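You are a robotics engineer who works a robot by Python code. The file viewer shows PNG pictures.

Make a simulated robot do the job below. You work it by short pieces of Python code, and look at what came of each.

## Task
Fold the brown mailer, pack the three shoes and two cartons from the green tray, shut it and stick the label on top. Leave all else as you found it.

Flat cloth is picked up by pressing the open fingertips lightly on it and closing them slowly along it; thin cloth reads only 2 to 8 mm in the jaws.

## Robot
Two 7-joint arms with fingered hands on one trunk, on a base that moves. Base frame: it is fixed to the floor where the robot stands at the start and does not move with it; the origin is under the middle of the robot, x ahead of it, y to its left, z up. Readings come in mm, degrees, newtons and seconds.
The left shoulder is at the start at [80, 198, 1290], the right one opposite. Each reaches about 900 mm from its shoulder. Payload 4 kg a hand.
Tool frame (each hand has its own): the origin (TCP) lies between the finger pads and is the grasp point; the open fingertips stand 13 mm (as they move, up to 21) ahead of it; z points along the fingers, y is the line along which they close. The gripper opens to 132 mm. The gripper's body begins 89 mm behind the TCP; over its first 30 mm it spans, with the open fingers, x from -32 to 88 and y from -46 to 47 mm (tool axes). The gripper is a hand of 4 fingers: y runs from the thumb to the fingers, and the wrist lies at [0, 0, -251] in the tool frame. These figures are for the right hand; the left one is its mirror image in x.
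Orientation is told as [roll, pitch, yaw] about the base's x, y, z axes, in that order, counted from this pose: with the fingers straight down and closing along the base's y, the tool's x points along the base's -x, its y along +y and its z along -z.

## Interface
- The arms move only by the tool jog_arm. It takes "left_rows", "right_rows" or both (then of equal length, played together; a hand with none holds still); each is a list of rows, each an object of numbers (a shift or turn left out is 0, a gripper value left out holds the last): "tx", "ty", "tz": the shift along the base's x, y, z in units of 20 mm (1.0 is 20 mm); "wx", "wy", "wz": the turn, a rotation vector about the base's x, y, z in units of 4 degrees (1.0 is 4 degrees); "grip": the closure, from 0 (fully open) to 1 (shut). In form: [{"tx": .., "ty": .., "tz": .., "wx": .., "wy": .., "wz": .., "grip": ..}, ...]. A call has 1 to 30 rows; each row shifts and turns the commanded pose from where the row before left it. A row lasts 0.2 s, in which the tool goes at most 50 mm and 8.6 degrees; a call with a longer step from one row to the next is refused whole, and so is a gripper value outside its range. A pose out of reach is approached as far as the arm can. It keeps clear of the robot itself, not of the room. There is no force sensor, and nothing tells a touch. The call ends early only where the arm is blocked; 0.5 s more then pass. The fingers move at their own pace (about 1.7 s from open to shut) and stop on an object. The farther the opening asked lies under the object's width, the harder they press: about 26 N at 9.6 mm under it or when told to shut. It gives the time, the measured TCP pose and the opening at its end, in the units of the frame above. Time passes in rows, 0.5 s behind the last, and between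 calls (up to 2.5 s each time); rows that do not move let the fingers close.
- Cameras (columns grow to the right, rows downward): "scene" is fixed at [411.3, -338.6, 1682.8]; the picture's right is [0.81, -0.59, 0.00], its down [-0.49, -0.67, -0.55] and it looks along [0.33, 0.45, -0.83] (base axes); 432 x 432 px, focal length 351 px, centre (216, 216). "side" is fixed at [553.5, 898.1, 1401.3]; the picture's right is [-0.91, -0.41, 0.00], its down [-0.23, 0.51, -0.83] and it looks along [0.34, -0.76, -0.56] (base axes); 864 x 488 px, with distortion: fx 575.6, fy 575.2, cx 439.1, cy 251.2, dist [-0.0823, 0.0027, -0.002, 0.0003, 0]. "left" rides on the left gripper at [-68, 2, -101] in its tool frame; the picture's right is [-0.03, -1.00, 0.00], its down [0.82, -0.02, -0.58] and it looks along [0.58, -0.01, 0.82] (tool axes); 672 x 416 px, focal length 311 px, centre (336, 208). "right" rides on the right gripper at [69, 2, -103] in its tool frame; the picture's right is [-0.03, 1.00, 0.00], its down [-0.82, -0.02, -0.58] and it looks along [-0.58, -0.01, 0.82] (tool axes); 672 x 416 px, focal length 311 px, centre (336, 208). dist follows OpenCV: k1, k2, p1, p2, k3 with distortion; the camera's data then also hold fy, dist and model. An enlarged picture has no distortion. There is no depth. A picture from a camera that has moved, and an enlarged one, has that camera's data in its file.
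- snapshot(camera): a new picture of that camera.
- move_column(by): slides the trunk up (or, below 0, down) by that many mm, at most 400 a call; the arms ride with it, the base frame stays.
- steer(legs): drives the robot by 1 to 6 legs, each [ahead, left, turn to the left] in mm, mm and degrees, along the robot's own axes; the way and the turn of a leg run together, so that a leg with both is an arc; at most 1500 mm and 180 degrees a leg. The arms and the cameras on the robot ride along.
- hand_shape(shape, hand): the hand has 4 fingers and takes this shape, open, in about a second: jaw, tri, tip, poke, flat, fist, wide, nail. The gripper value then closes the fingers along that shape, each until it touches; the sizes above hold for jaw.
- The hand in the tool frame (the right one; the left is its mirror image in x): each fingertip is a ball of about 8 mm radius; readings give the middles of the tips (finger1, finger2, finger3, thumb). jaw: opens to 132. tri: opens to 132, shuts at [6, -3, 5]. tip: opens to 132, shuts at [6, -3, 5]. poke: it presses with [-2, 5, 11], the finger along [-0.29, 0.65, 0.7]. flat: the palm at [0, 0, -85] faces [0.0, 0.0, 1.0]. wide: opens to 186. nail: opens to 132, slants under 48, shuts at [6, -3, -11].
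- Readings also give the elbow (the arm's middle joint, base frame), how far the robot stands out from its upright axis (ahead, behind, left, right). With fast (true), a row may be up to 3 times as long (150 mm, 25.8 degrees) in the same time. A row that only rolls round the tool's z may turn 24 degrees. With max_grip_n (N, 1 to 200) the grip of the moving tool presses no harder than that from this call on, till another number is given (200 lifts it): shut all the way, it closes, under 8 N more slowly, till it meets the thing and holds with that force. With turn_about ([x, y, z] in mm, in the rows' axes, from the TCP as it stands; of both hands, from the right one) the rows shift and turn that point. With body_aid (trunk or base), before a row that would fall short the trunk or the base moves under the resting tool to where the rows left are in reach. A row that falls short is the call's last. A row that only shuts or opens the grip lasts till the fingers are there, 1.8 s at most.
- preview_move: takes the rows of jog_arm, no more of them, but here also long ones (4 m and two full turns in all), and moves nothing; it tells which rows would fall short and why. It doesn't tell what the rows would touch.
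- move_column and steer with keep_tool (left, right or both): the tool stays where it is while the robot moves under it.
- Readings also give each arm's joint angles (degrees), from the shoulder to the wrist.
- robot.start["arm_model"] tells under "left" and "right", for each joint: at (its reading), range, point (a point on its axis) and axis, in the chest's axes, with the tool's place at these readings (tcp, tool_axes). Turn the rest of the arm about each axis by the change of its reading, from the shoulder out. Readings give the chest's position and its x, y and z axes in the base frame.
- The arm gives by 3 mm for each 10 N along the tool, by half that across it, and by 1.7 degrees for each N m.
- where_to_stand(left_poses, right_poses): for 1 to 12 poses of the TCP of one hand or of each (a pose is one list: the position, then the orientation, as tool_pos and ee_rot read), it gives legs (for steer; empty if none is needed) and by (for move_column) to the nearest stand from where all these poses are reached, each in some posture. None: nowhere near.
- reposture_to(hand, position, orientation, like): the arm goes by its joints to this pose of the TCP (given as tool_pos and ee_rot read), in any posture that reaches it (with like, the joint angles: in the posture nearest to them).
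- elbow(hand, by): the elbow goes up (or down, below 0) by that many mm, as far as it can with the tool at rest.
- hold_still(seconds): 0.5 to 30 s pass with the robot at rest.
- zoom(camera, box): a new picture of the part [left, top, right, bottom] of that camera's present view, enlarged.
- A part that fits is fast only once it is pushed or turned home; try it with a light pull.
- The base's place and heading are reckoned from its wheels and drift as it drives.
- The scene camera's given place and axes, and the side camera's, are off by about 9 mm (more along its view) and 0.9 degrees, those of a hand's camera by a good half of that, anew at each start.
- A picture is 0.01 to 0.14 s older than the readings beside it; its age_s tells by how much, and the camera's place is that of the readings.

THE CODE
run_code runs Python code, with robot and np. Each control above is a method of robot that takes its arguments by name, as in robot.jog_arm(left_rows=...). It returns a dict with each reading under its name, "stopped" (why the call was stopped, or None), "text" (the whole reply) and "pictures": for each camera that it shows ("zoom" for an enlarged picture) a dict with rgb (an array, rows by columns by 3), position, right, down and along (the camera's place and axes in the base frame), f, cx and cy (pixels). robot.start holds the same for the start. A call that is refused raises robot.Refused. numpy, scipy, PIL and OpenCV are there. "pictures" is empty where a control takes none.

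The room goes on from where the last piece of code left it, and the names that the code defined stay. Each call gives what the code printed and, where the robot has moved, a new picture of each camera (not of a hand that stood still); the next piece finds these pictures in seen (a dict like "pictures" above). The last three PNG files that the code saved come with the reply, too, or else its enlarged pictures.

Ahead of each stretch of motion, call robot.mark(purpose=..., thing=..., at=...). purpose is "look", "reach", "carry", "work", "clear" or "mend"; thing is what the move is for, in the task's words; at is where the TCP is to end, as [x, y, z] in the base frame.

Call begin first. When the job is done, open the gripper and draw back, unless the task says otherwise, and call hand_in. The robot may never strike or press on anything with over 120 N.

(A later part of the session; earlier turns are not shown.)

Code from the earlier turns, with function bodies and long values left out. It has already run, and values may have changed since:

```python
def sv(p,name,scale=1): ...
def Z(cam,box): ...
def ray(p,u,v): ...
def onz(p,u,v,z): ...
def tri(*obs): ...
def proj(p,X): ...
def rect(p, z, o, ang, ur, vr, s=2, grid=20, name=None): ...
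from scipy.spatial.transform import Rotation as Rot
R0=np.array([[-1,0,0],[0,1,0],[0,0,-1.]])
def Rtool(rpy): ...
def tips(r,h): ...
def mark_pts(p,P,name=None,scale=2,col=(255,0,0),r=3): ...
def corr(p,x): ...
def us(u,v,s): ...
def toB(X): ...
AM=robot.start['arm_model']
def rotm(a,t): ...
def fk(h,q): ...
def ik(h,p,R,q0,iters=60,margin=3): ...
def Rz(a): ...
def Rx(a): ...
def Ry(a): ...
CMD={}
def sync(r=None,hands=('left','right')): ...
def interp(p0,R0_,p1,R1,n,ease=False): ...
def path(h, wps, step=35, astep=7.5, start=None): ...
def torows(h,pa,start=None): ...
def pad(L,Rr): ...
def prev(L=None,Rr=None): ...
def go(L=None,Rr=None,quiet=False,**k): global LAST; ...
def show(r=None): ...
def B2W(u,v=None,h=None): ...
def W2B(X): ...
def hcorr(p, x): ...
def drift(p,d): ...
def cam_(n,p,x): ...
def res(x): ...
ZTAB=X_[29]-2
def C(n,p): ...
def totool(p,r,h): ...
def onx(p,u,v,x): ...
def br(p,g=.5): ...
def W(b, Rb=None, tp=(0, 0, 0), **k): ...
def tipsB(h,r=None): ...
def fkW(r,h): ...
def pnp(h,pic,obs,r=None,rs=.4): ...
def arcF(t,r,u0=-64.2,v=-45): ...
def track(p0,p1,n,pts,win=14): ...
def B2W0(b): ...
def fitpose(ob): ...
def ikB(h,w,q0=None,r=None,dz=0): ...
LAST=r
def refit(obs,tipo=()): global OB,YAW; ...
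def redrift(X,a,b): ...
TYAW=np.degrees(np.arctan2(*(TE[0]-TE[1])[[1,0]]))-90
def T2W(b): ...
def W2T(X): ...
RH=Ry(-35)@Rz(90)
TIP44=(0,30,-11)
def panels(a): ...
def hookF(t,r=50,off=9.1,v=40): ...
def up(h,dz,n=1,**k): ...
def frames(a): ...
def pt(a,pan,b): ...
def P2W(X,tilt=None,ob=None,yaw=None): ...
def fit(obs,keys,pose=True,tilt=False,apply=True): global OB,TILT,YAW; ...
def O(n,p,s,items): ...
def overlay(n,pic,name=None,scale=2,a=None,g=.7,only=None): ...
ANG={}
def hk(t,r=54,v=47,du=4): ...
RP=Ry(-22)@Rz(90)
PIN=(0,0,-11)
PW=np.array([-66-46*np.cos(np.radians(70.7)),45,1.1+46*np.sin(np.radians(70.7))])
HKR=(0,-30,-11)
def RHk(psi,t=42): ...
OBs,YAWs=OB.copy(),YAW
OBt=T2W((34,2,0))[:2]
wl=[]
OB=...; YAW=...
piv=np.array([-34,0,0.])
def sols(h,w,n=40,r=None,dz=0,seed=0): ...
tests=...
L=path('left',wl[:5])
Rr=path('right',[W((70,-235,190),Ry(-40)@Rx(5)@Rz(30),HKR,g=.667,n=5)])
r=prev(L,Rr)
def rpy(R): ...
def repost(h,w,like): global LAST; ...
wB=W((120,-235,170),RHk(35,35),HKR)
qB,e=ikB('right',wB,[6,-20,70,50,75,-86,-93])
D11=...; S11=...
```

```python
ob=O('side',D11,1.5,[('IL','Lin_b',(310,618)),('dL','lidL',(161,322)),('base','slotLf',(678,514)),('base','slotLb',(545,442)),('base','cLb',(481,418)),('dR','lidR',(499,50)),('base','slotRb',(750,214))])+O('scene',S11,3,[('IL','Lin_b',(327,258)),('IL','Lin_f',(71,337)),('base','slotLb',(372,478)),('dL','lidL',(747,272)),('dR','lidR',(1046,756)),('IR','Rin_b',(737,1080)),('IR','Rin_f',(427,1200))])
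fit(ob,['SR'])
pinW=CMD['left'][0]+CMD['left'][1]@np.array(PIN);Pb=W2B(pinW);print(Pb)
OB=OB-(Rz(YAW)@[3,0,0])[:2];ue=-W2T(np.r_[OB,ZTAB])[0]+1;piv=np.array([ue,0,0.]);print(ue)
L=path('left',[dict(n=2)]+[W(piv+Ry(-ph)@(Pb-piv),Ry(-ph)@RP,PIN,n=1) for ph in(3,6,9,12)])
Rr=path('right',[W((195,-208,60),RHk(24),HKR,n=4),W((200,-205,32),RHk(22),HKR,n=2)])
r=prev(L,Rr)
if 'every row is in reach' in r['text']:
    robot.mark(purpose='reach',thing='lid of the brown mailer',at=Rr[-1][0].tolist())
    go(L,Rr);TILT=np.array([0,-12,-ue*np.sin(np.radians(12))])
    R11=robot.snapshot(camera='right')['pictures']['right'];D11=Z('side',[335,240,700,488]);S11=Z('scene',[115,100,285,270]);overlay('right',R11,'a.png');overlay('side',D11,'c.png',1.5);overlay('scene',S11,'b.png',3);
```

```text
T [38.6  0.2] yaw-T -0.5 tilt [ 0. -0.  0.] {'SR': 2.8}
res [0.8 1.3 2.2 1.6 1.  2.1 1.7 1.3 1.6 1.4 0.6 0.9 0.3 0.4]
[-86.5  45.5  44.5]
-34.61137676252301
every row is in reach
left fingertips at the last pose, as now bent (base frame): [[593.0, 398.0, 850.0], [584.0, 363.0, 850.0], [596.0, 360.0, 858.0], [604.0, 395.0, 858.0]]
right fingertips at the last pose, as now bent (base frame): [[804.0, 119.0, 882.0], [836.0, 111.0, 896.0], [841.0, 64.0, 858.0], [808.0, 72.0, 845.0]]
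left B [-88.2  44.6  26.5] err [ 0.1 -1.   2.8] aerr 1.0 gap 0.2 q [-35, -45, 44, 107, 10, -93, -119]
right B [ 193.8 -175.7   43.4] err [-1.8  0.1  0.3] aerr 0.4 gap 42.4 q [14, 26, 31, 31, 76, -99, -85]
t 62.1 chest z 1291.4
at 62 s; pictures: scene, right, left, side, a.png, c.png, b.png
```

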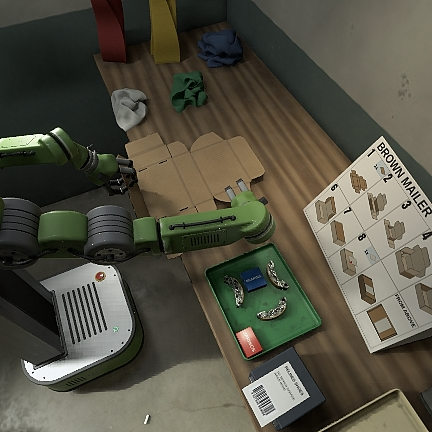

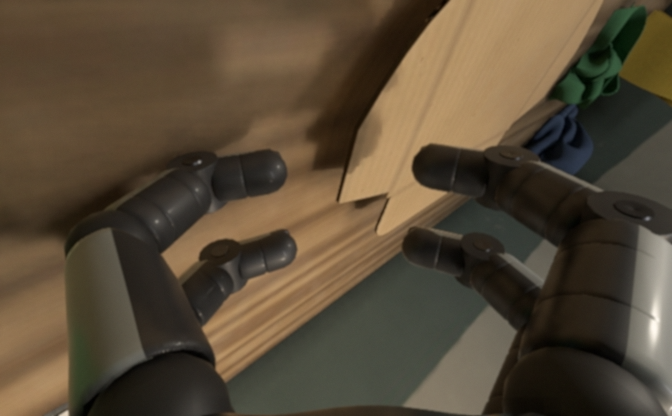

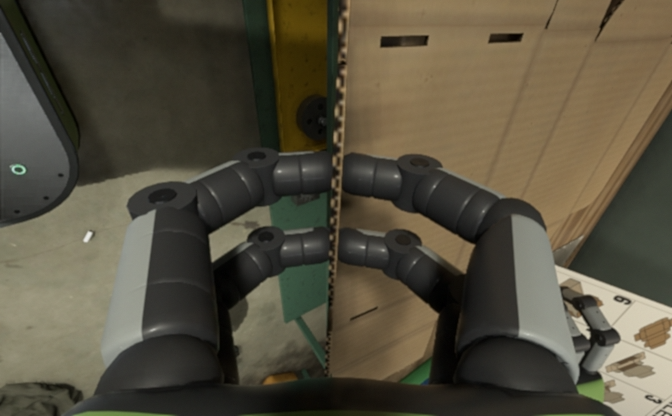

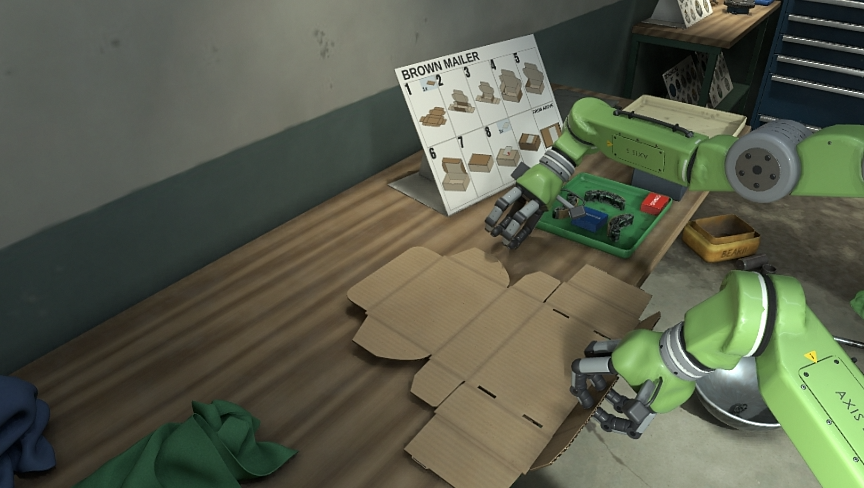

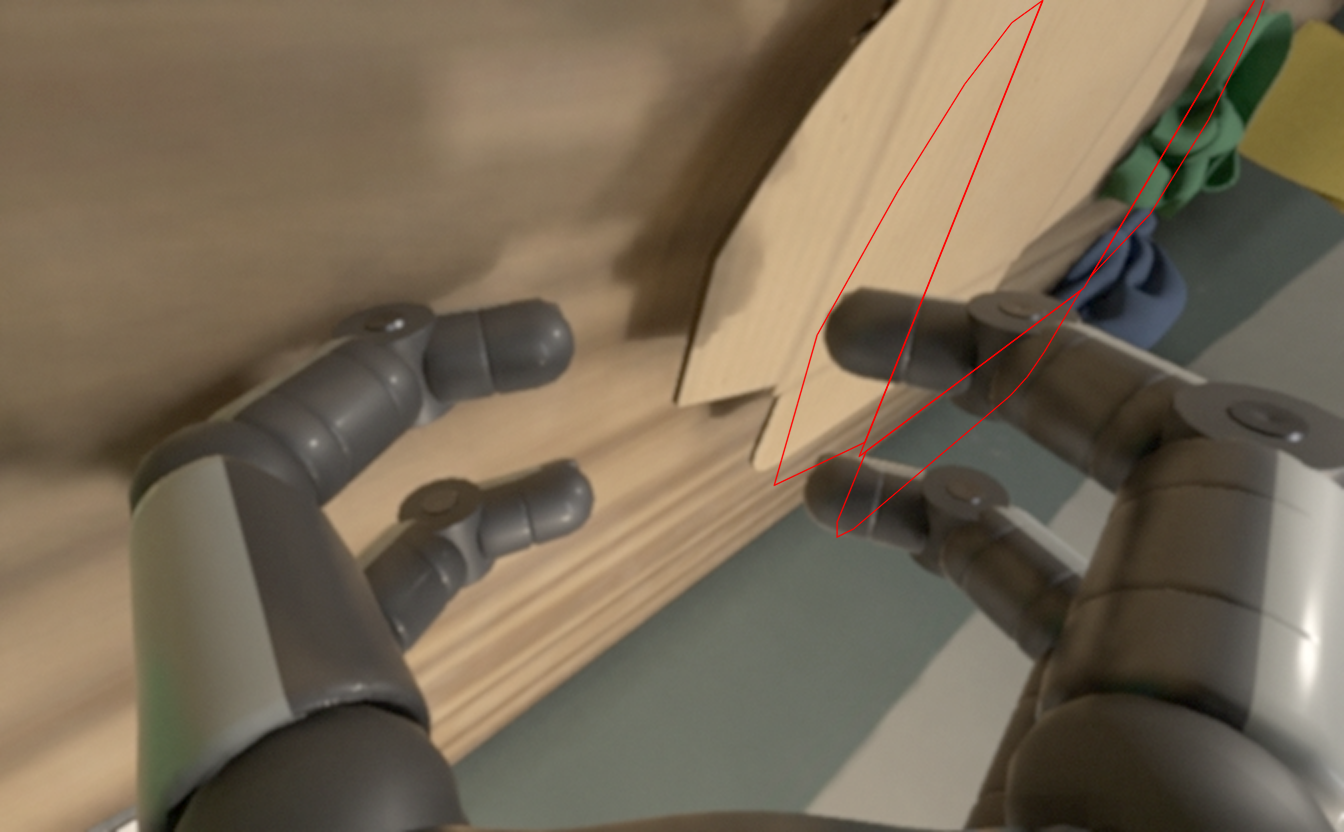

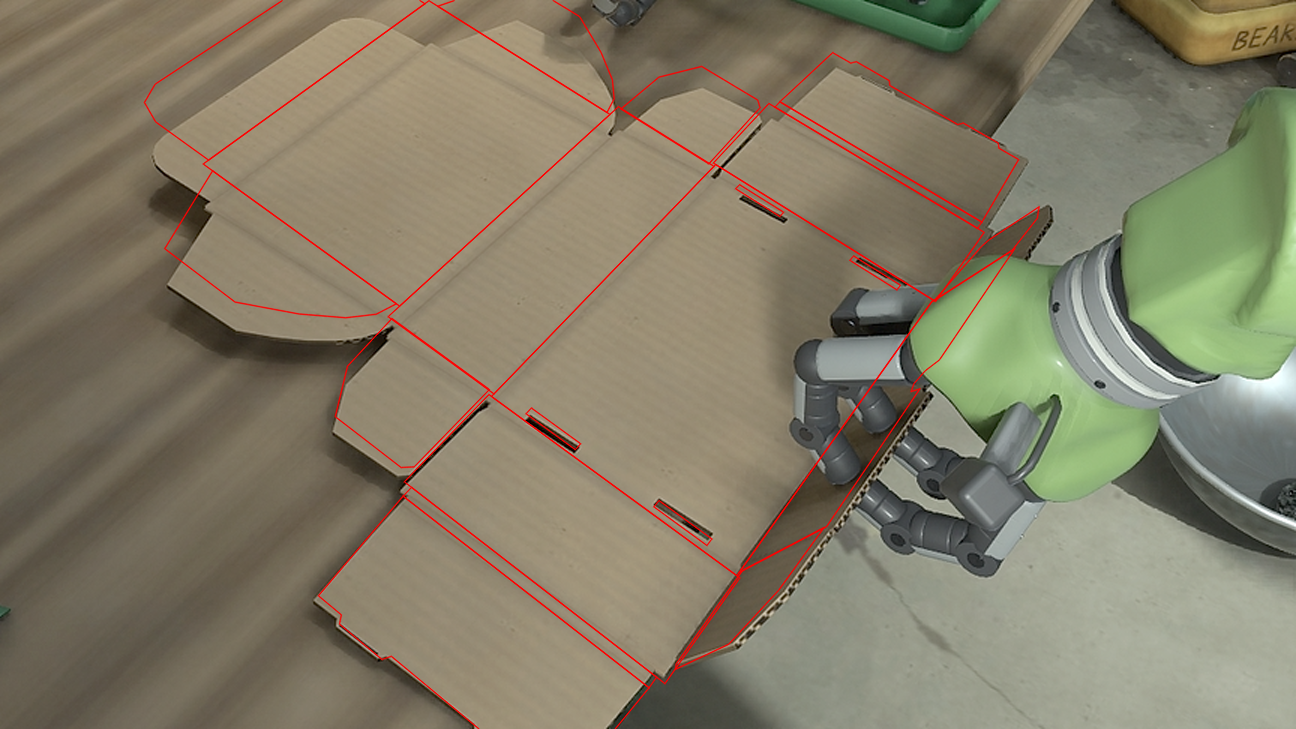

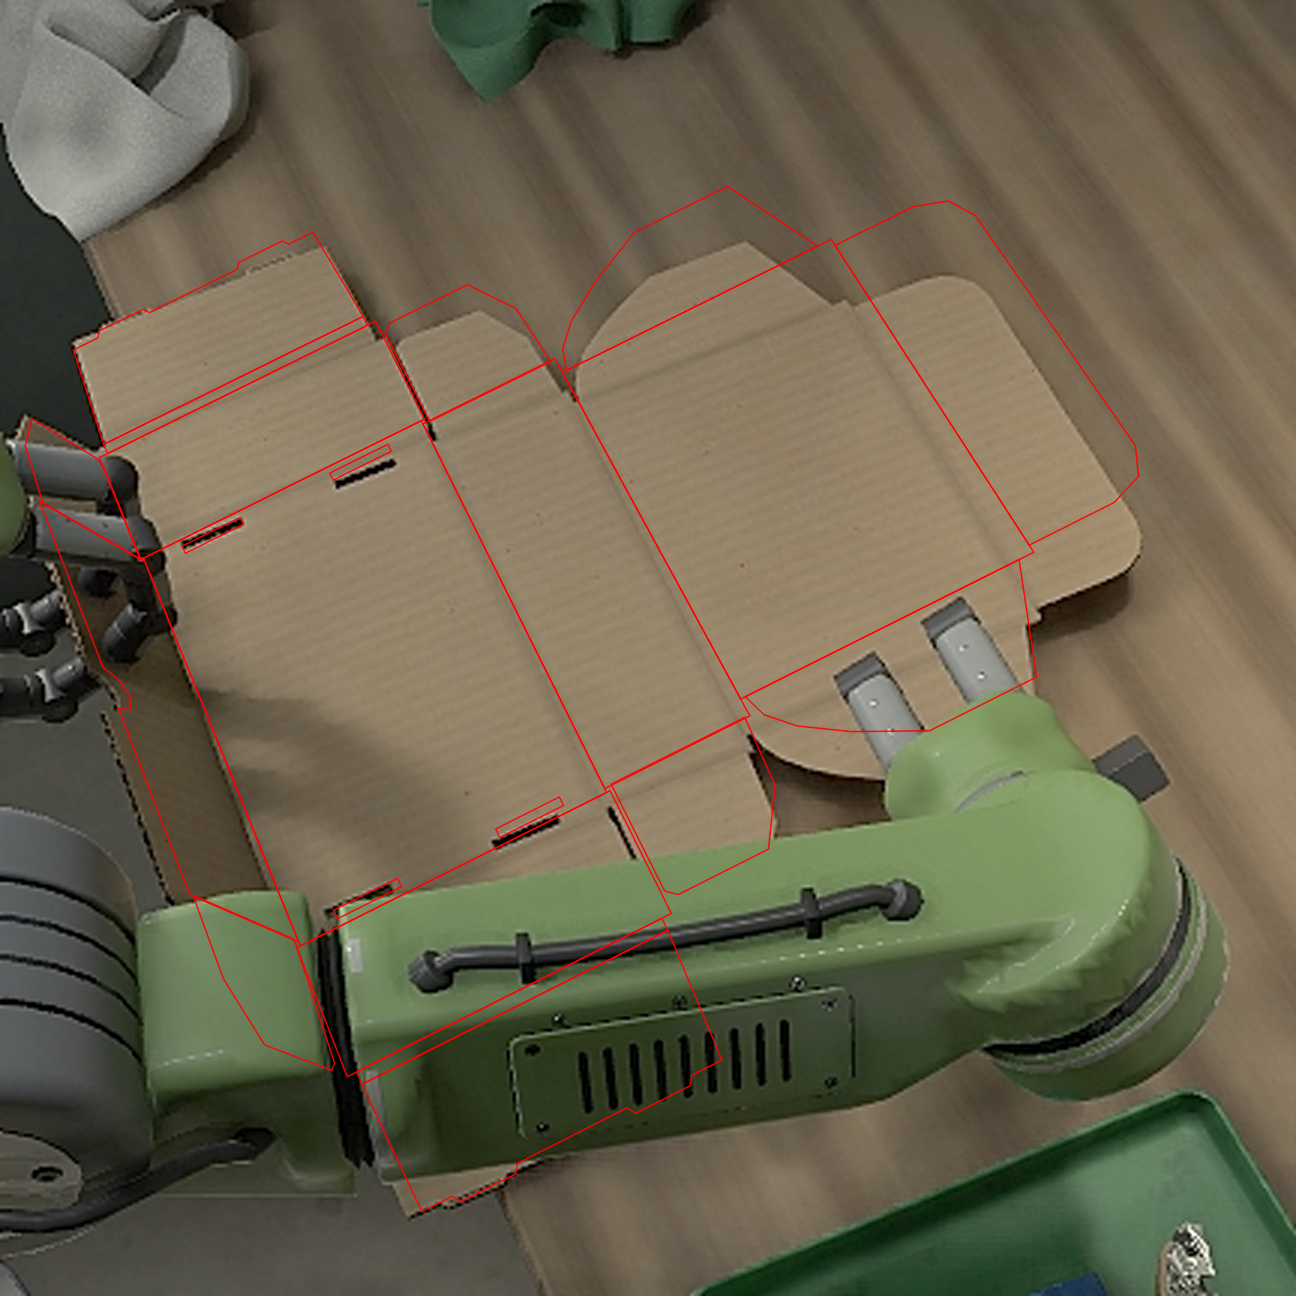

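```python
ob=O('side',D11,1.5,[('IL','Lin_b',(313,601)),('dL','lidL',(167,286)),('base','slotLf',(683,519)),('base','slotLb',(553,434)),('base','cLb',(488,404)),('dR','lidR',(517,20)),('base','slotRb',(763,208)),('eFL','earLf',(737,645)),('eBL','earLb',(333,432)),('eFR','earRf',(1049,207))])+O('scene',S11,3,[('IL','Lin_b',(325,246)),('IL','Lin_f',(73,342)),('base','slotLb',(365,474)),('base','slotLf',(212,534)),('base','slotRb',(526,832)),('dL','lidL',(745,241)),('eBL','earLb',(477,311)),('IR','Rin_f',(411,1215)),('lid',(257.5,96),(848,301))])+O('right',R11,2,[('dR','lidR',(678,405)),('dR',(186,-150.2),(716,259))])
fit(ob,['F','B','lid'],tilt=True)
print([W2B(P2W(pt(ANG,'dR',b))) for b in[(186,-150),(231.7,-150),(200,-125)]],W2B(P2W(pt(ANG,'base',(-66,0)))));print(tipsB('right'))
```

```text
T [34.6 -0.9] yaw-T -1.3 tilt [ 0.3 -5.8  3.7] {'F': 60.2, 'B': -1.7, 'lid': 0.4}
res [1.2 0.7 0.4 0.4 0.8 0.3 1.4 1.8 0.6 1.9 0.8 0.2 0.4 0.  0.9 0.8 1.2 0.8 1.3 1.  1.4]
[array([ 185. , -149.9,   23.4]), array([ 230.6, -149.9,   27. ]), array([ 199.1, -124.9,   23.1])] [-65.8  -0.   -1.4]
[[ 169.5 -157.3   61.7]
 [ 203.4 -156.3   76.6]
 [ 218.2 -201.6   38.4]
 [ 185.5 -201.9   25.1]]
at 62 s; pictures: none, as the robot has not moved
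```

```python
L=path('left',[dict(p=CMD['left'][0]+Rz(YAW)@[1,0,-3],n=1),dict(p=CMD['left'][0]+Rz(YAW)@[2,0,-6.5],n=1)])
Rr=path('right',[W((195,-168,27),RHk(18,35),HKR,n=2)])
r=prev(L,Rr)
if 'every row is in reach' in r['text']:
    go(L,Rr);TILT=np.array([0,-11,6.5]);ANG['F']=66
    R12=robot.snapshot(camera='right')['pictures']['right'];D12=Z('side',[335,240,700,488]);overlay('right',R12,'a.png');overlay('side',D12,'c.png',1.5);print(tipsB('right'))
```

```text
every row is in reach
left fingertips at the last pose, as now bent (base frame): [[595.0, 397.0, 843.0], [586.0, 362.0, 843.0], [598.0, 360.0, 851.0], [606.0, 395.0, 852.0]]
right fingertips at the last pose, as now bent (base frame): [[809.0, 157.0, 874.0], [842.0, 149.0, 885.0], [840.0, 98.0, 852.0], [807.0, 107.0, 841.0]]
left B [-88.4  43.4  20.9] err [-2.7 -1.5  3.7] aerr 0.6 gap 0.2 q [-35, -45, 44, 106, 9, -92, -119]
right B [ 192.1 -137.    34.6] err [-0.3  0.1 -0.2] aerr 0.4 gap 42.5 q [8, 21, 36, 35, 66, -96, -75]
t 63.6 chest z 1292.4
[[ 166.5 -118.7   52.5]
 [ 201.3 -118.2   65.3]
 [ 211.3 -168.3   32. ]
 [ 177.8 -168.2   20.7]]
at 64 s; pictures: scene, right, left, side, a.png, c.png
```

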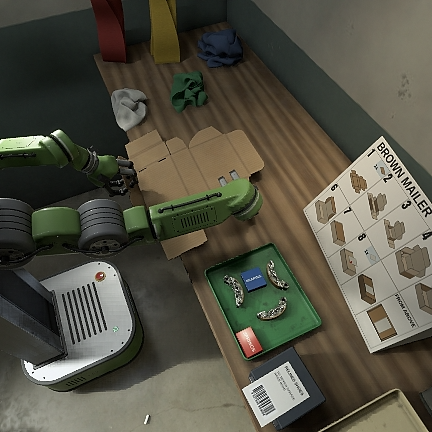

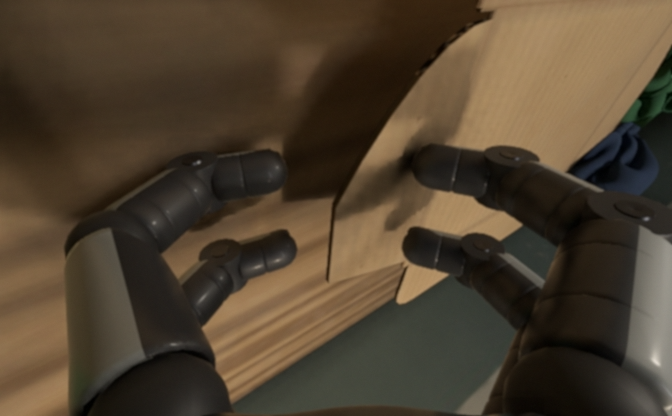

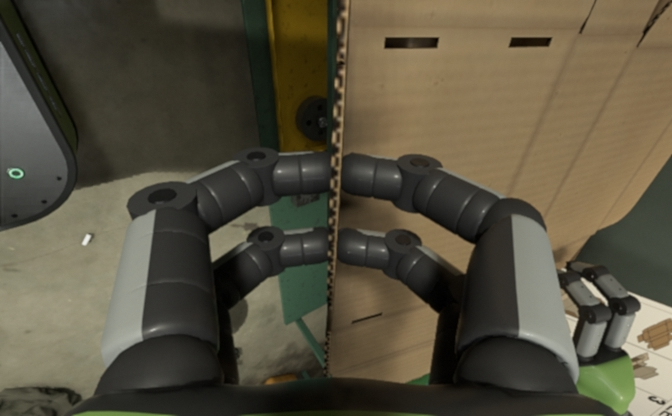

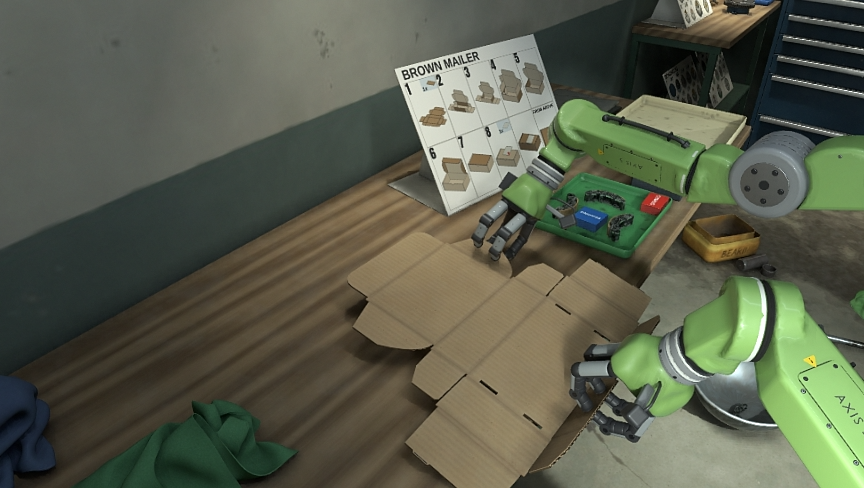

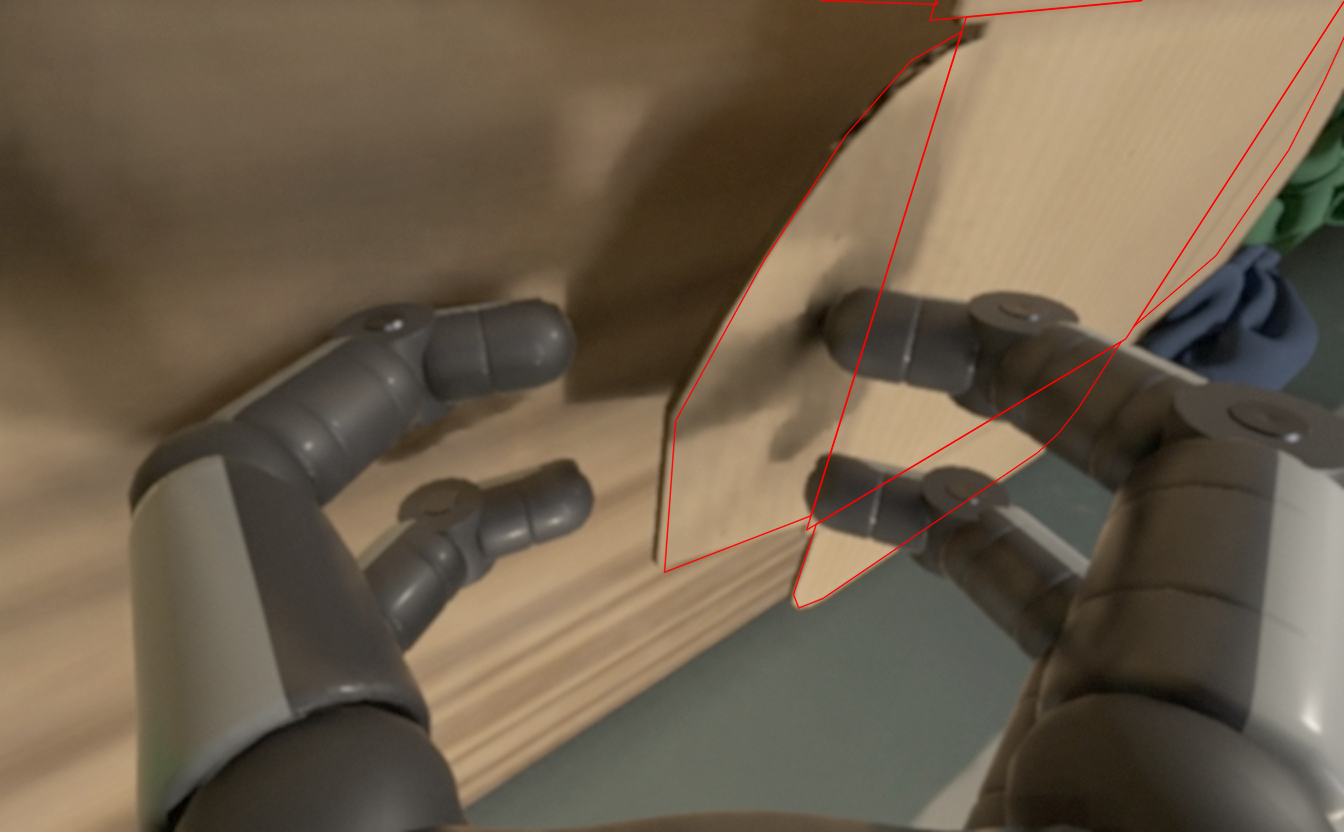

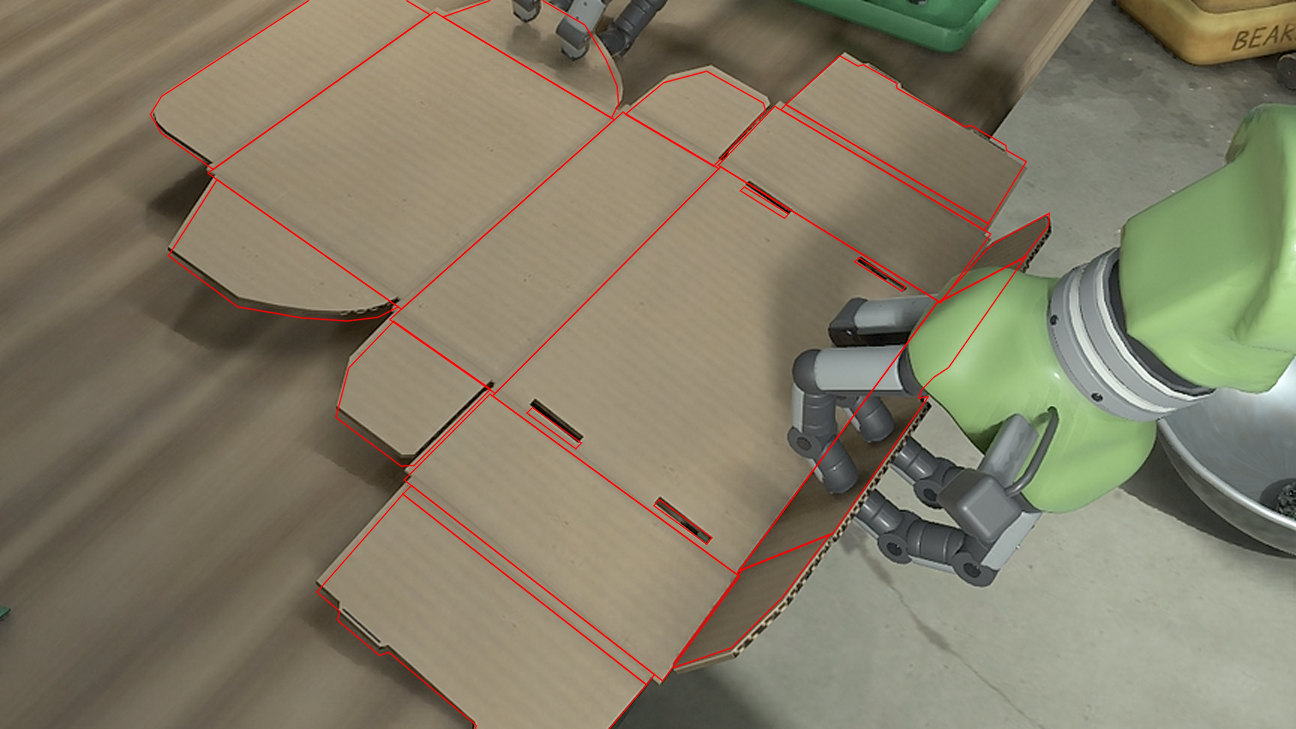

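```python
TILT=np.zeros(3);ANG.update(F=70,B=0,lid=0)
p0,Rc=CMD['left'];back=-Rc[:,2]
L=path('left',[dict(n=3),dict(n=2,g=.8),dict(p=p0+back*42+[0,0,6],n=2),W((-45,28,88),Ry(-14)@Rz(90),g=.9,n=3),W((0,15,45),Rz(90),n=3),W((0,15,12),Rz(90),n=2),W((0,15,-6),Rz(90),n=2)])
Rr=path('right',[W((197,-125,28),RHk(18,35),HKR,n=3)])
def hookB(B,d=10,ul=213,v=-125,n=-12.5):
    return pt(dict(B=B,lid=d),'lid',(ul,v,1.1+n))
def RLh(t): return Ry(-t)@Rz(90)
NEAR=(0,13,-1)
R2_=path('right',[W(hookB(B,ul=min(213,200+B*.4)),RHk(min(max(B+4,20),85),35),HKR,n=1) for B in np.arange(14,96,8)],start=Rr[-1][:2])
L2_=path('left',[W((-13,15,-5),RLh(min(max(0,(B-38)*.33),16)),NEAR,n=1) for B in np.arange(14,96,8)],start=L[-1][:2])
La,Ra=pad(L,Rr);r=prev(La+L2_,Ra+R2_)
if 'every row is in reach' in r['text']:
    robot.mark(purpose='reach',thing='floor of the brown mailer, to hold it down',at=L[-1][0].tolist())
    go(L,Rr);ANG['B']=13
    R12=robot.snapshot(camera='right')['pictures']['right'];D12=Z('side',[335,240,700,488]);S12=Z('scene',[115,100,285,270]);overlay('right',R12,'a.png');overlay('side',D12,'c.png',1.5);overlay('scene',S12,'b.png',3);print(tipsB('right'))
```

```text
every row is in reach
left fingertips at the last pose, as now bent (base frame): [[673.0, 347.0, 827.0], [664.0, 312.0, 827.0], [677.0, 309.0, 831.0], [686.0, 343.0, 832.0]]
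right fingertips at the last pose, as now bent (base frame): [[674.0, 235.0, 953.0], [677.0, 234.0, 989.0], [698.0, 178.0, 986.0], [695.0, 179.0, 950.0]]
left B [-0.1 14.4  0.1] err [-0.2 -0.5  6.1] aerr 0.7 gap 13.5 q [-22, -6, 55, 54, 46, -128, -114]
right B [194.7 -94.7  36. ] err [ 0.1 -0.6  0.2] aerr 0.3 gap 43.7 q [3, 22, 36, 35, 64, -93, -72]
t 68.7 chest z 1291.2
[[ 169.3  -76.5   54.3]
 [ 204.1  -76.    66.7]
 [ 215.3 -125.6   32. ]
 [ 180.2 -125.8   22. ]]
at 69 s; pictures: scene, right, left, side, a.png, c.png, b.png
```

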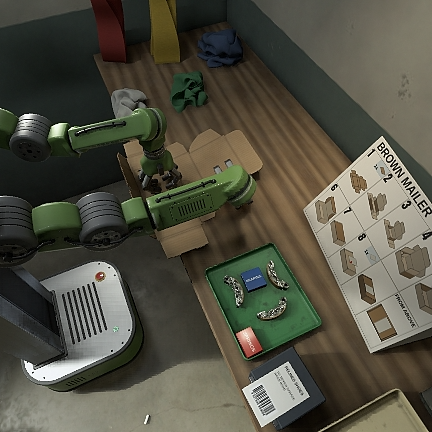

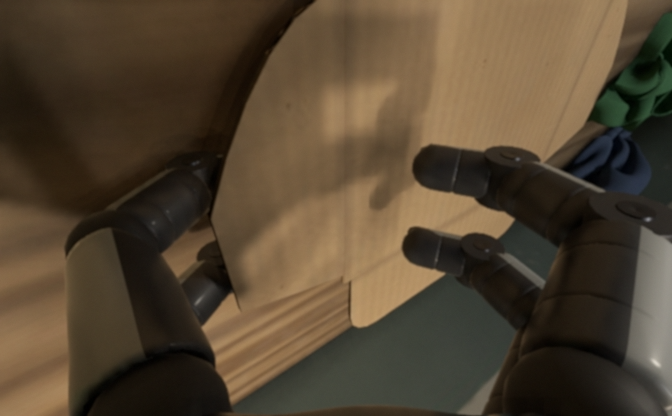

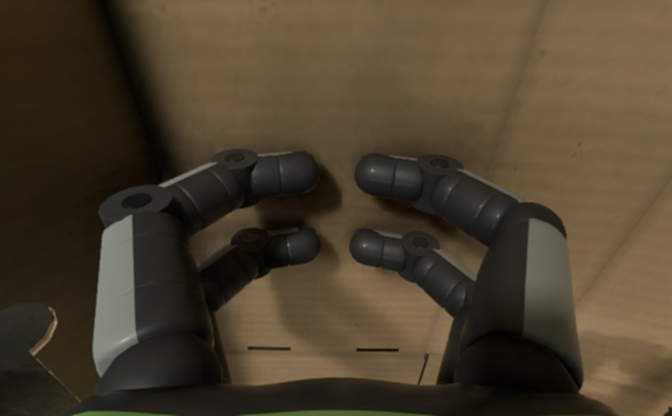

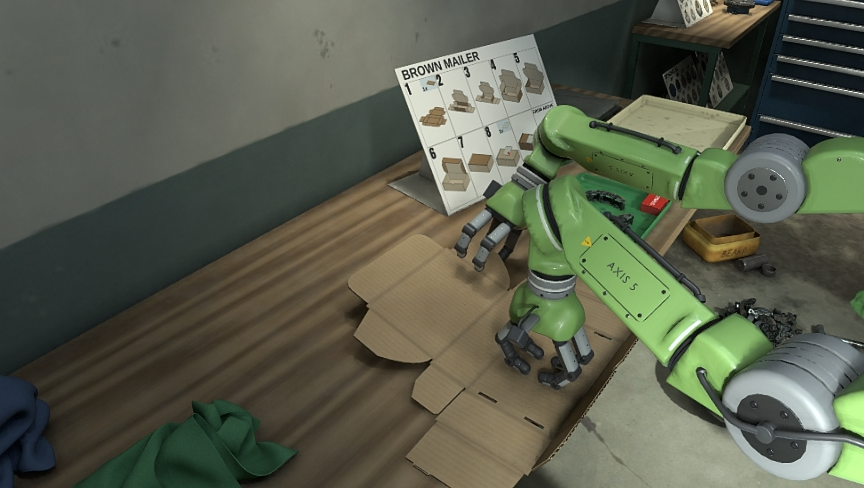

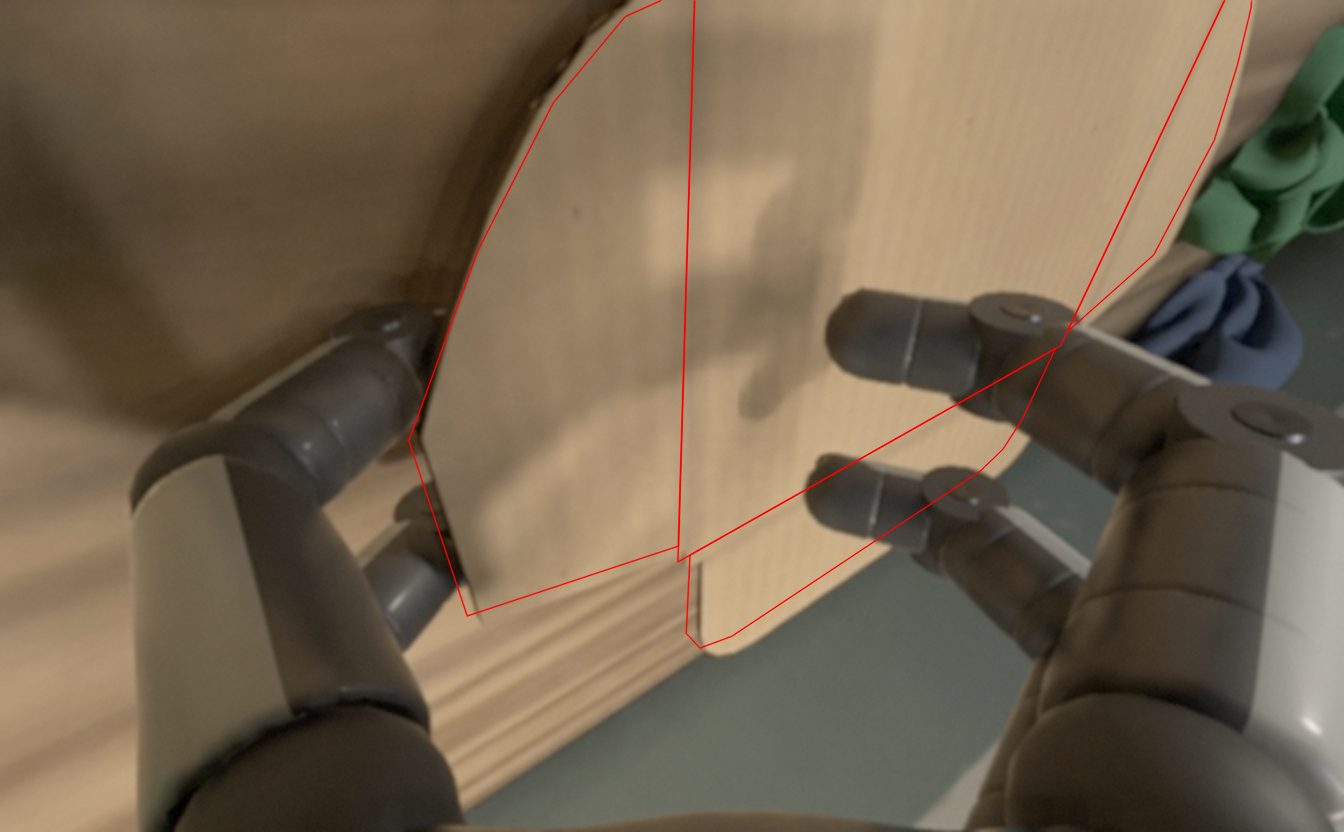

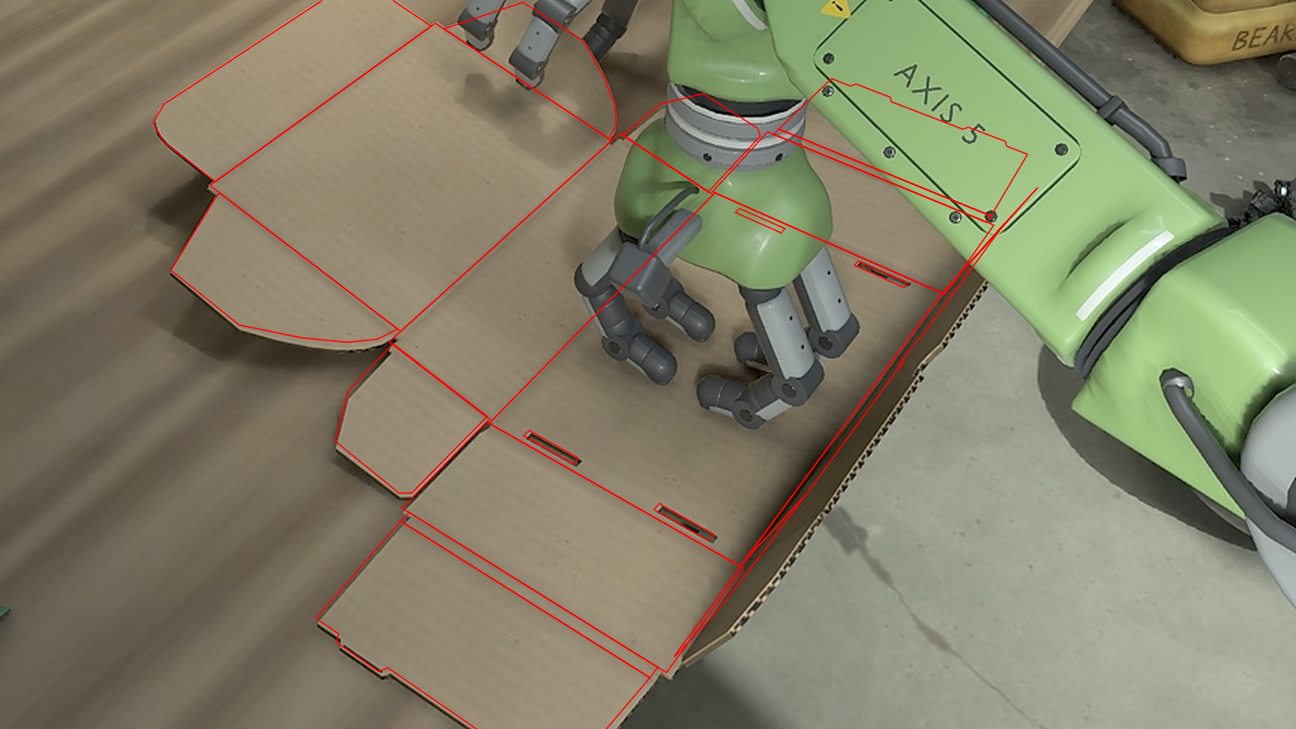

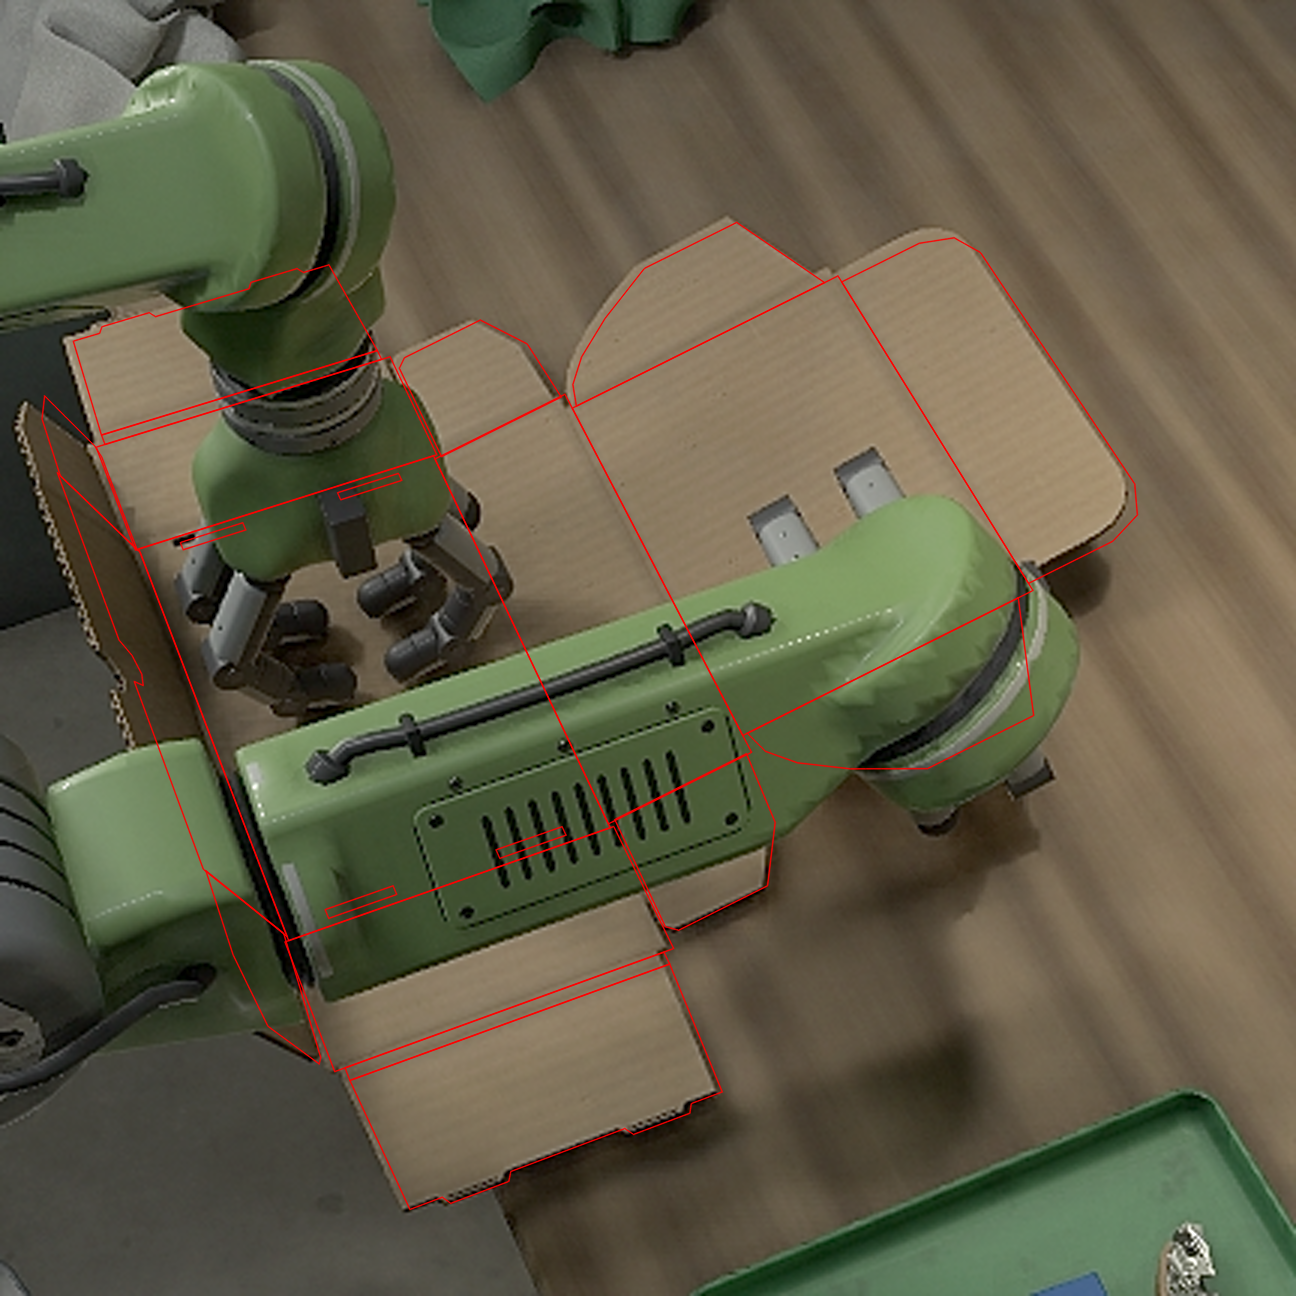

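```python
ob=O('side',D12,1.5,[('IL','Lin_b',(316,622)),('dL','lidL',(170,271)),('base','slotLf',(686,524)),('base','slotLb',(553,449)),('base','cLb',(487,423)),('eFL','earLf',(733,633)),('eBL','earLb',(335,447))])+O('scene',S12,3,[('IL','Lin_f',(64,339)),('dL','lidL',(729,217)),('eBL','earLb',(477,319)),('IR','Rin_f',(407,1209)),('IR','Rin_b',(719,1091)),('eBR','earRb',(766,884)),('eFL','earLf',(26,402)),('lid',(257.5,96),(829,268))])+O('right',R12,2,[('dR','lidR',(484,618)),('dR',(186,-150.2),(422,434))])
fit(ob,['F','B','lid','dR','SR','eBR'])
```

```text
T [33.3  0.5] yaw-T -1.1 tilt [0. 0. 0.] {'F': 60.5, 'B': 10.7, 'lid': 4.8, 'dR': 4.2, 'SR': 1.9, 'eBR': 4.2}
res [0.6 0.3 0.3 0.5 0.2 1.5 0.2 1.4 0.3 1.  0.3 0.1 0.4 1.  0.3 0.2 0.3]
at 69 s; pictures: none, as the robot has not moved
```

```python
def hB(B):
    d=5+8*min(B,90)/90;return W(hookB(B,d,197,-120,-12.5-3.5*B/90),RHk(min(B+d-5,88),35),HKR,n=1)
Ra=path('right',[dict(n=1)]+[hB(B) for B in(19,26,33,40,47,54)])
La=path('left',[W((-13,17,-8),RLh(0),NEAR,n=1),dict(n=6)])
Rb=path('right',[hB(B) for B in(61,68,75,82,88,93)],start=Ra[-1][:2])
Lb=path('left',[W((-13,17,-8),RLh(t),NEAR,n=1) for t in(0,1,2,4,5,6)],start=La[-1][:2])
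r=prev(La+Lb,Ra+Rb)
if 'every row is in reach' in r['text']:
    robot.mark(purpose='work',thing='back wall of the brown mailer',at=Rb[-1][0].tolist())
    go(La,Ra);ANG.update(B=54,lid=10,dR=9)
    R13=robot.snapshot(camera='right')['pictures']['right'];D13=Z('side',[335,200,700,488]);S13=Z('scene',[105,90,275,260]);overlay('side',D13,'c.png',1.5);overlay('scene',S13,'b.png',3)
```

```text
every row is in reach
left fingertips at the last pose, as now bent (base frame): [[667.0, 352.0, 824.0], [659.0, 317.0, 823.0], [686.0, 310.0, 826.0], [694.0, 345.0, 826.0]]
right fingertips at the last pose, as now bent (base frame): [[681.0, 239.0, 937.0], [682.0, 239.0, 973.0], [705.0, 183.0, 971.0], [703.0, 183.0, 936.0]]
left B [ 2.7 15.3 -0.5] err [ 2.2 -2.3  8.5] aerr 0.7 gap 13.1 q [-22, -6, 54, 54, 46, -128, -114]
right B [139.4 -90.3 109.8] err [ 0.  -1.2 -1.1] aerr 0.4 gap 43.6 q [2, -17, 44, 77, 63, -65, -103]
t 70.6 chest z 1292.1
at 71 s; pictures: scene, right, side, c.png, b.png
```

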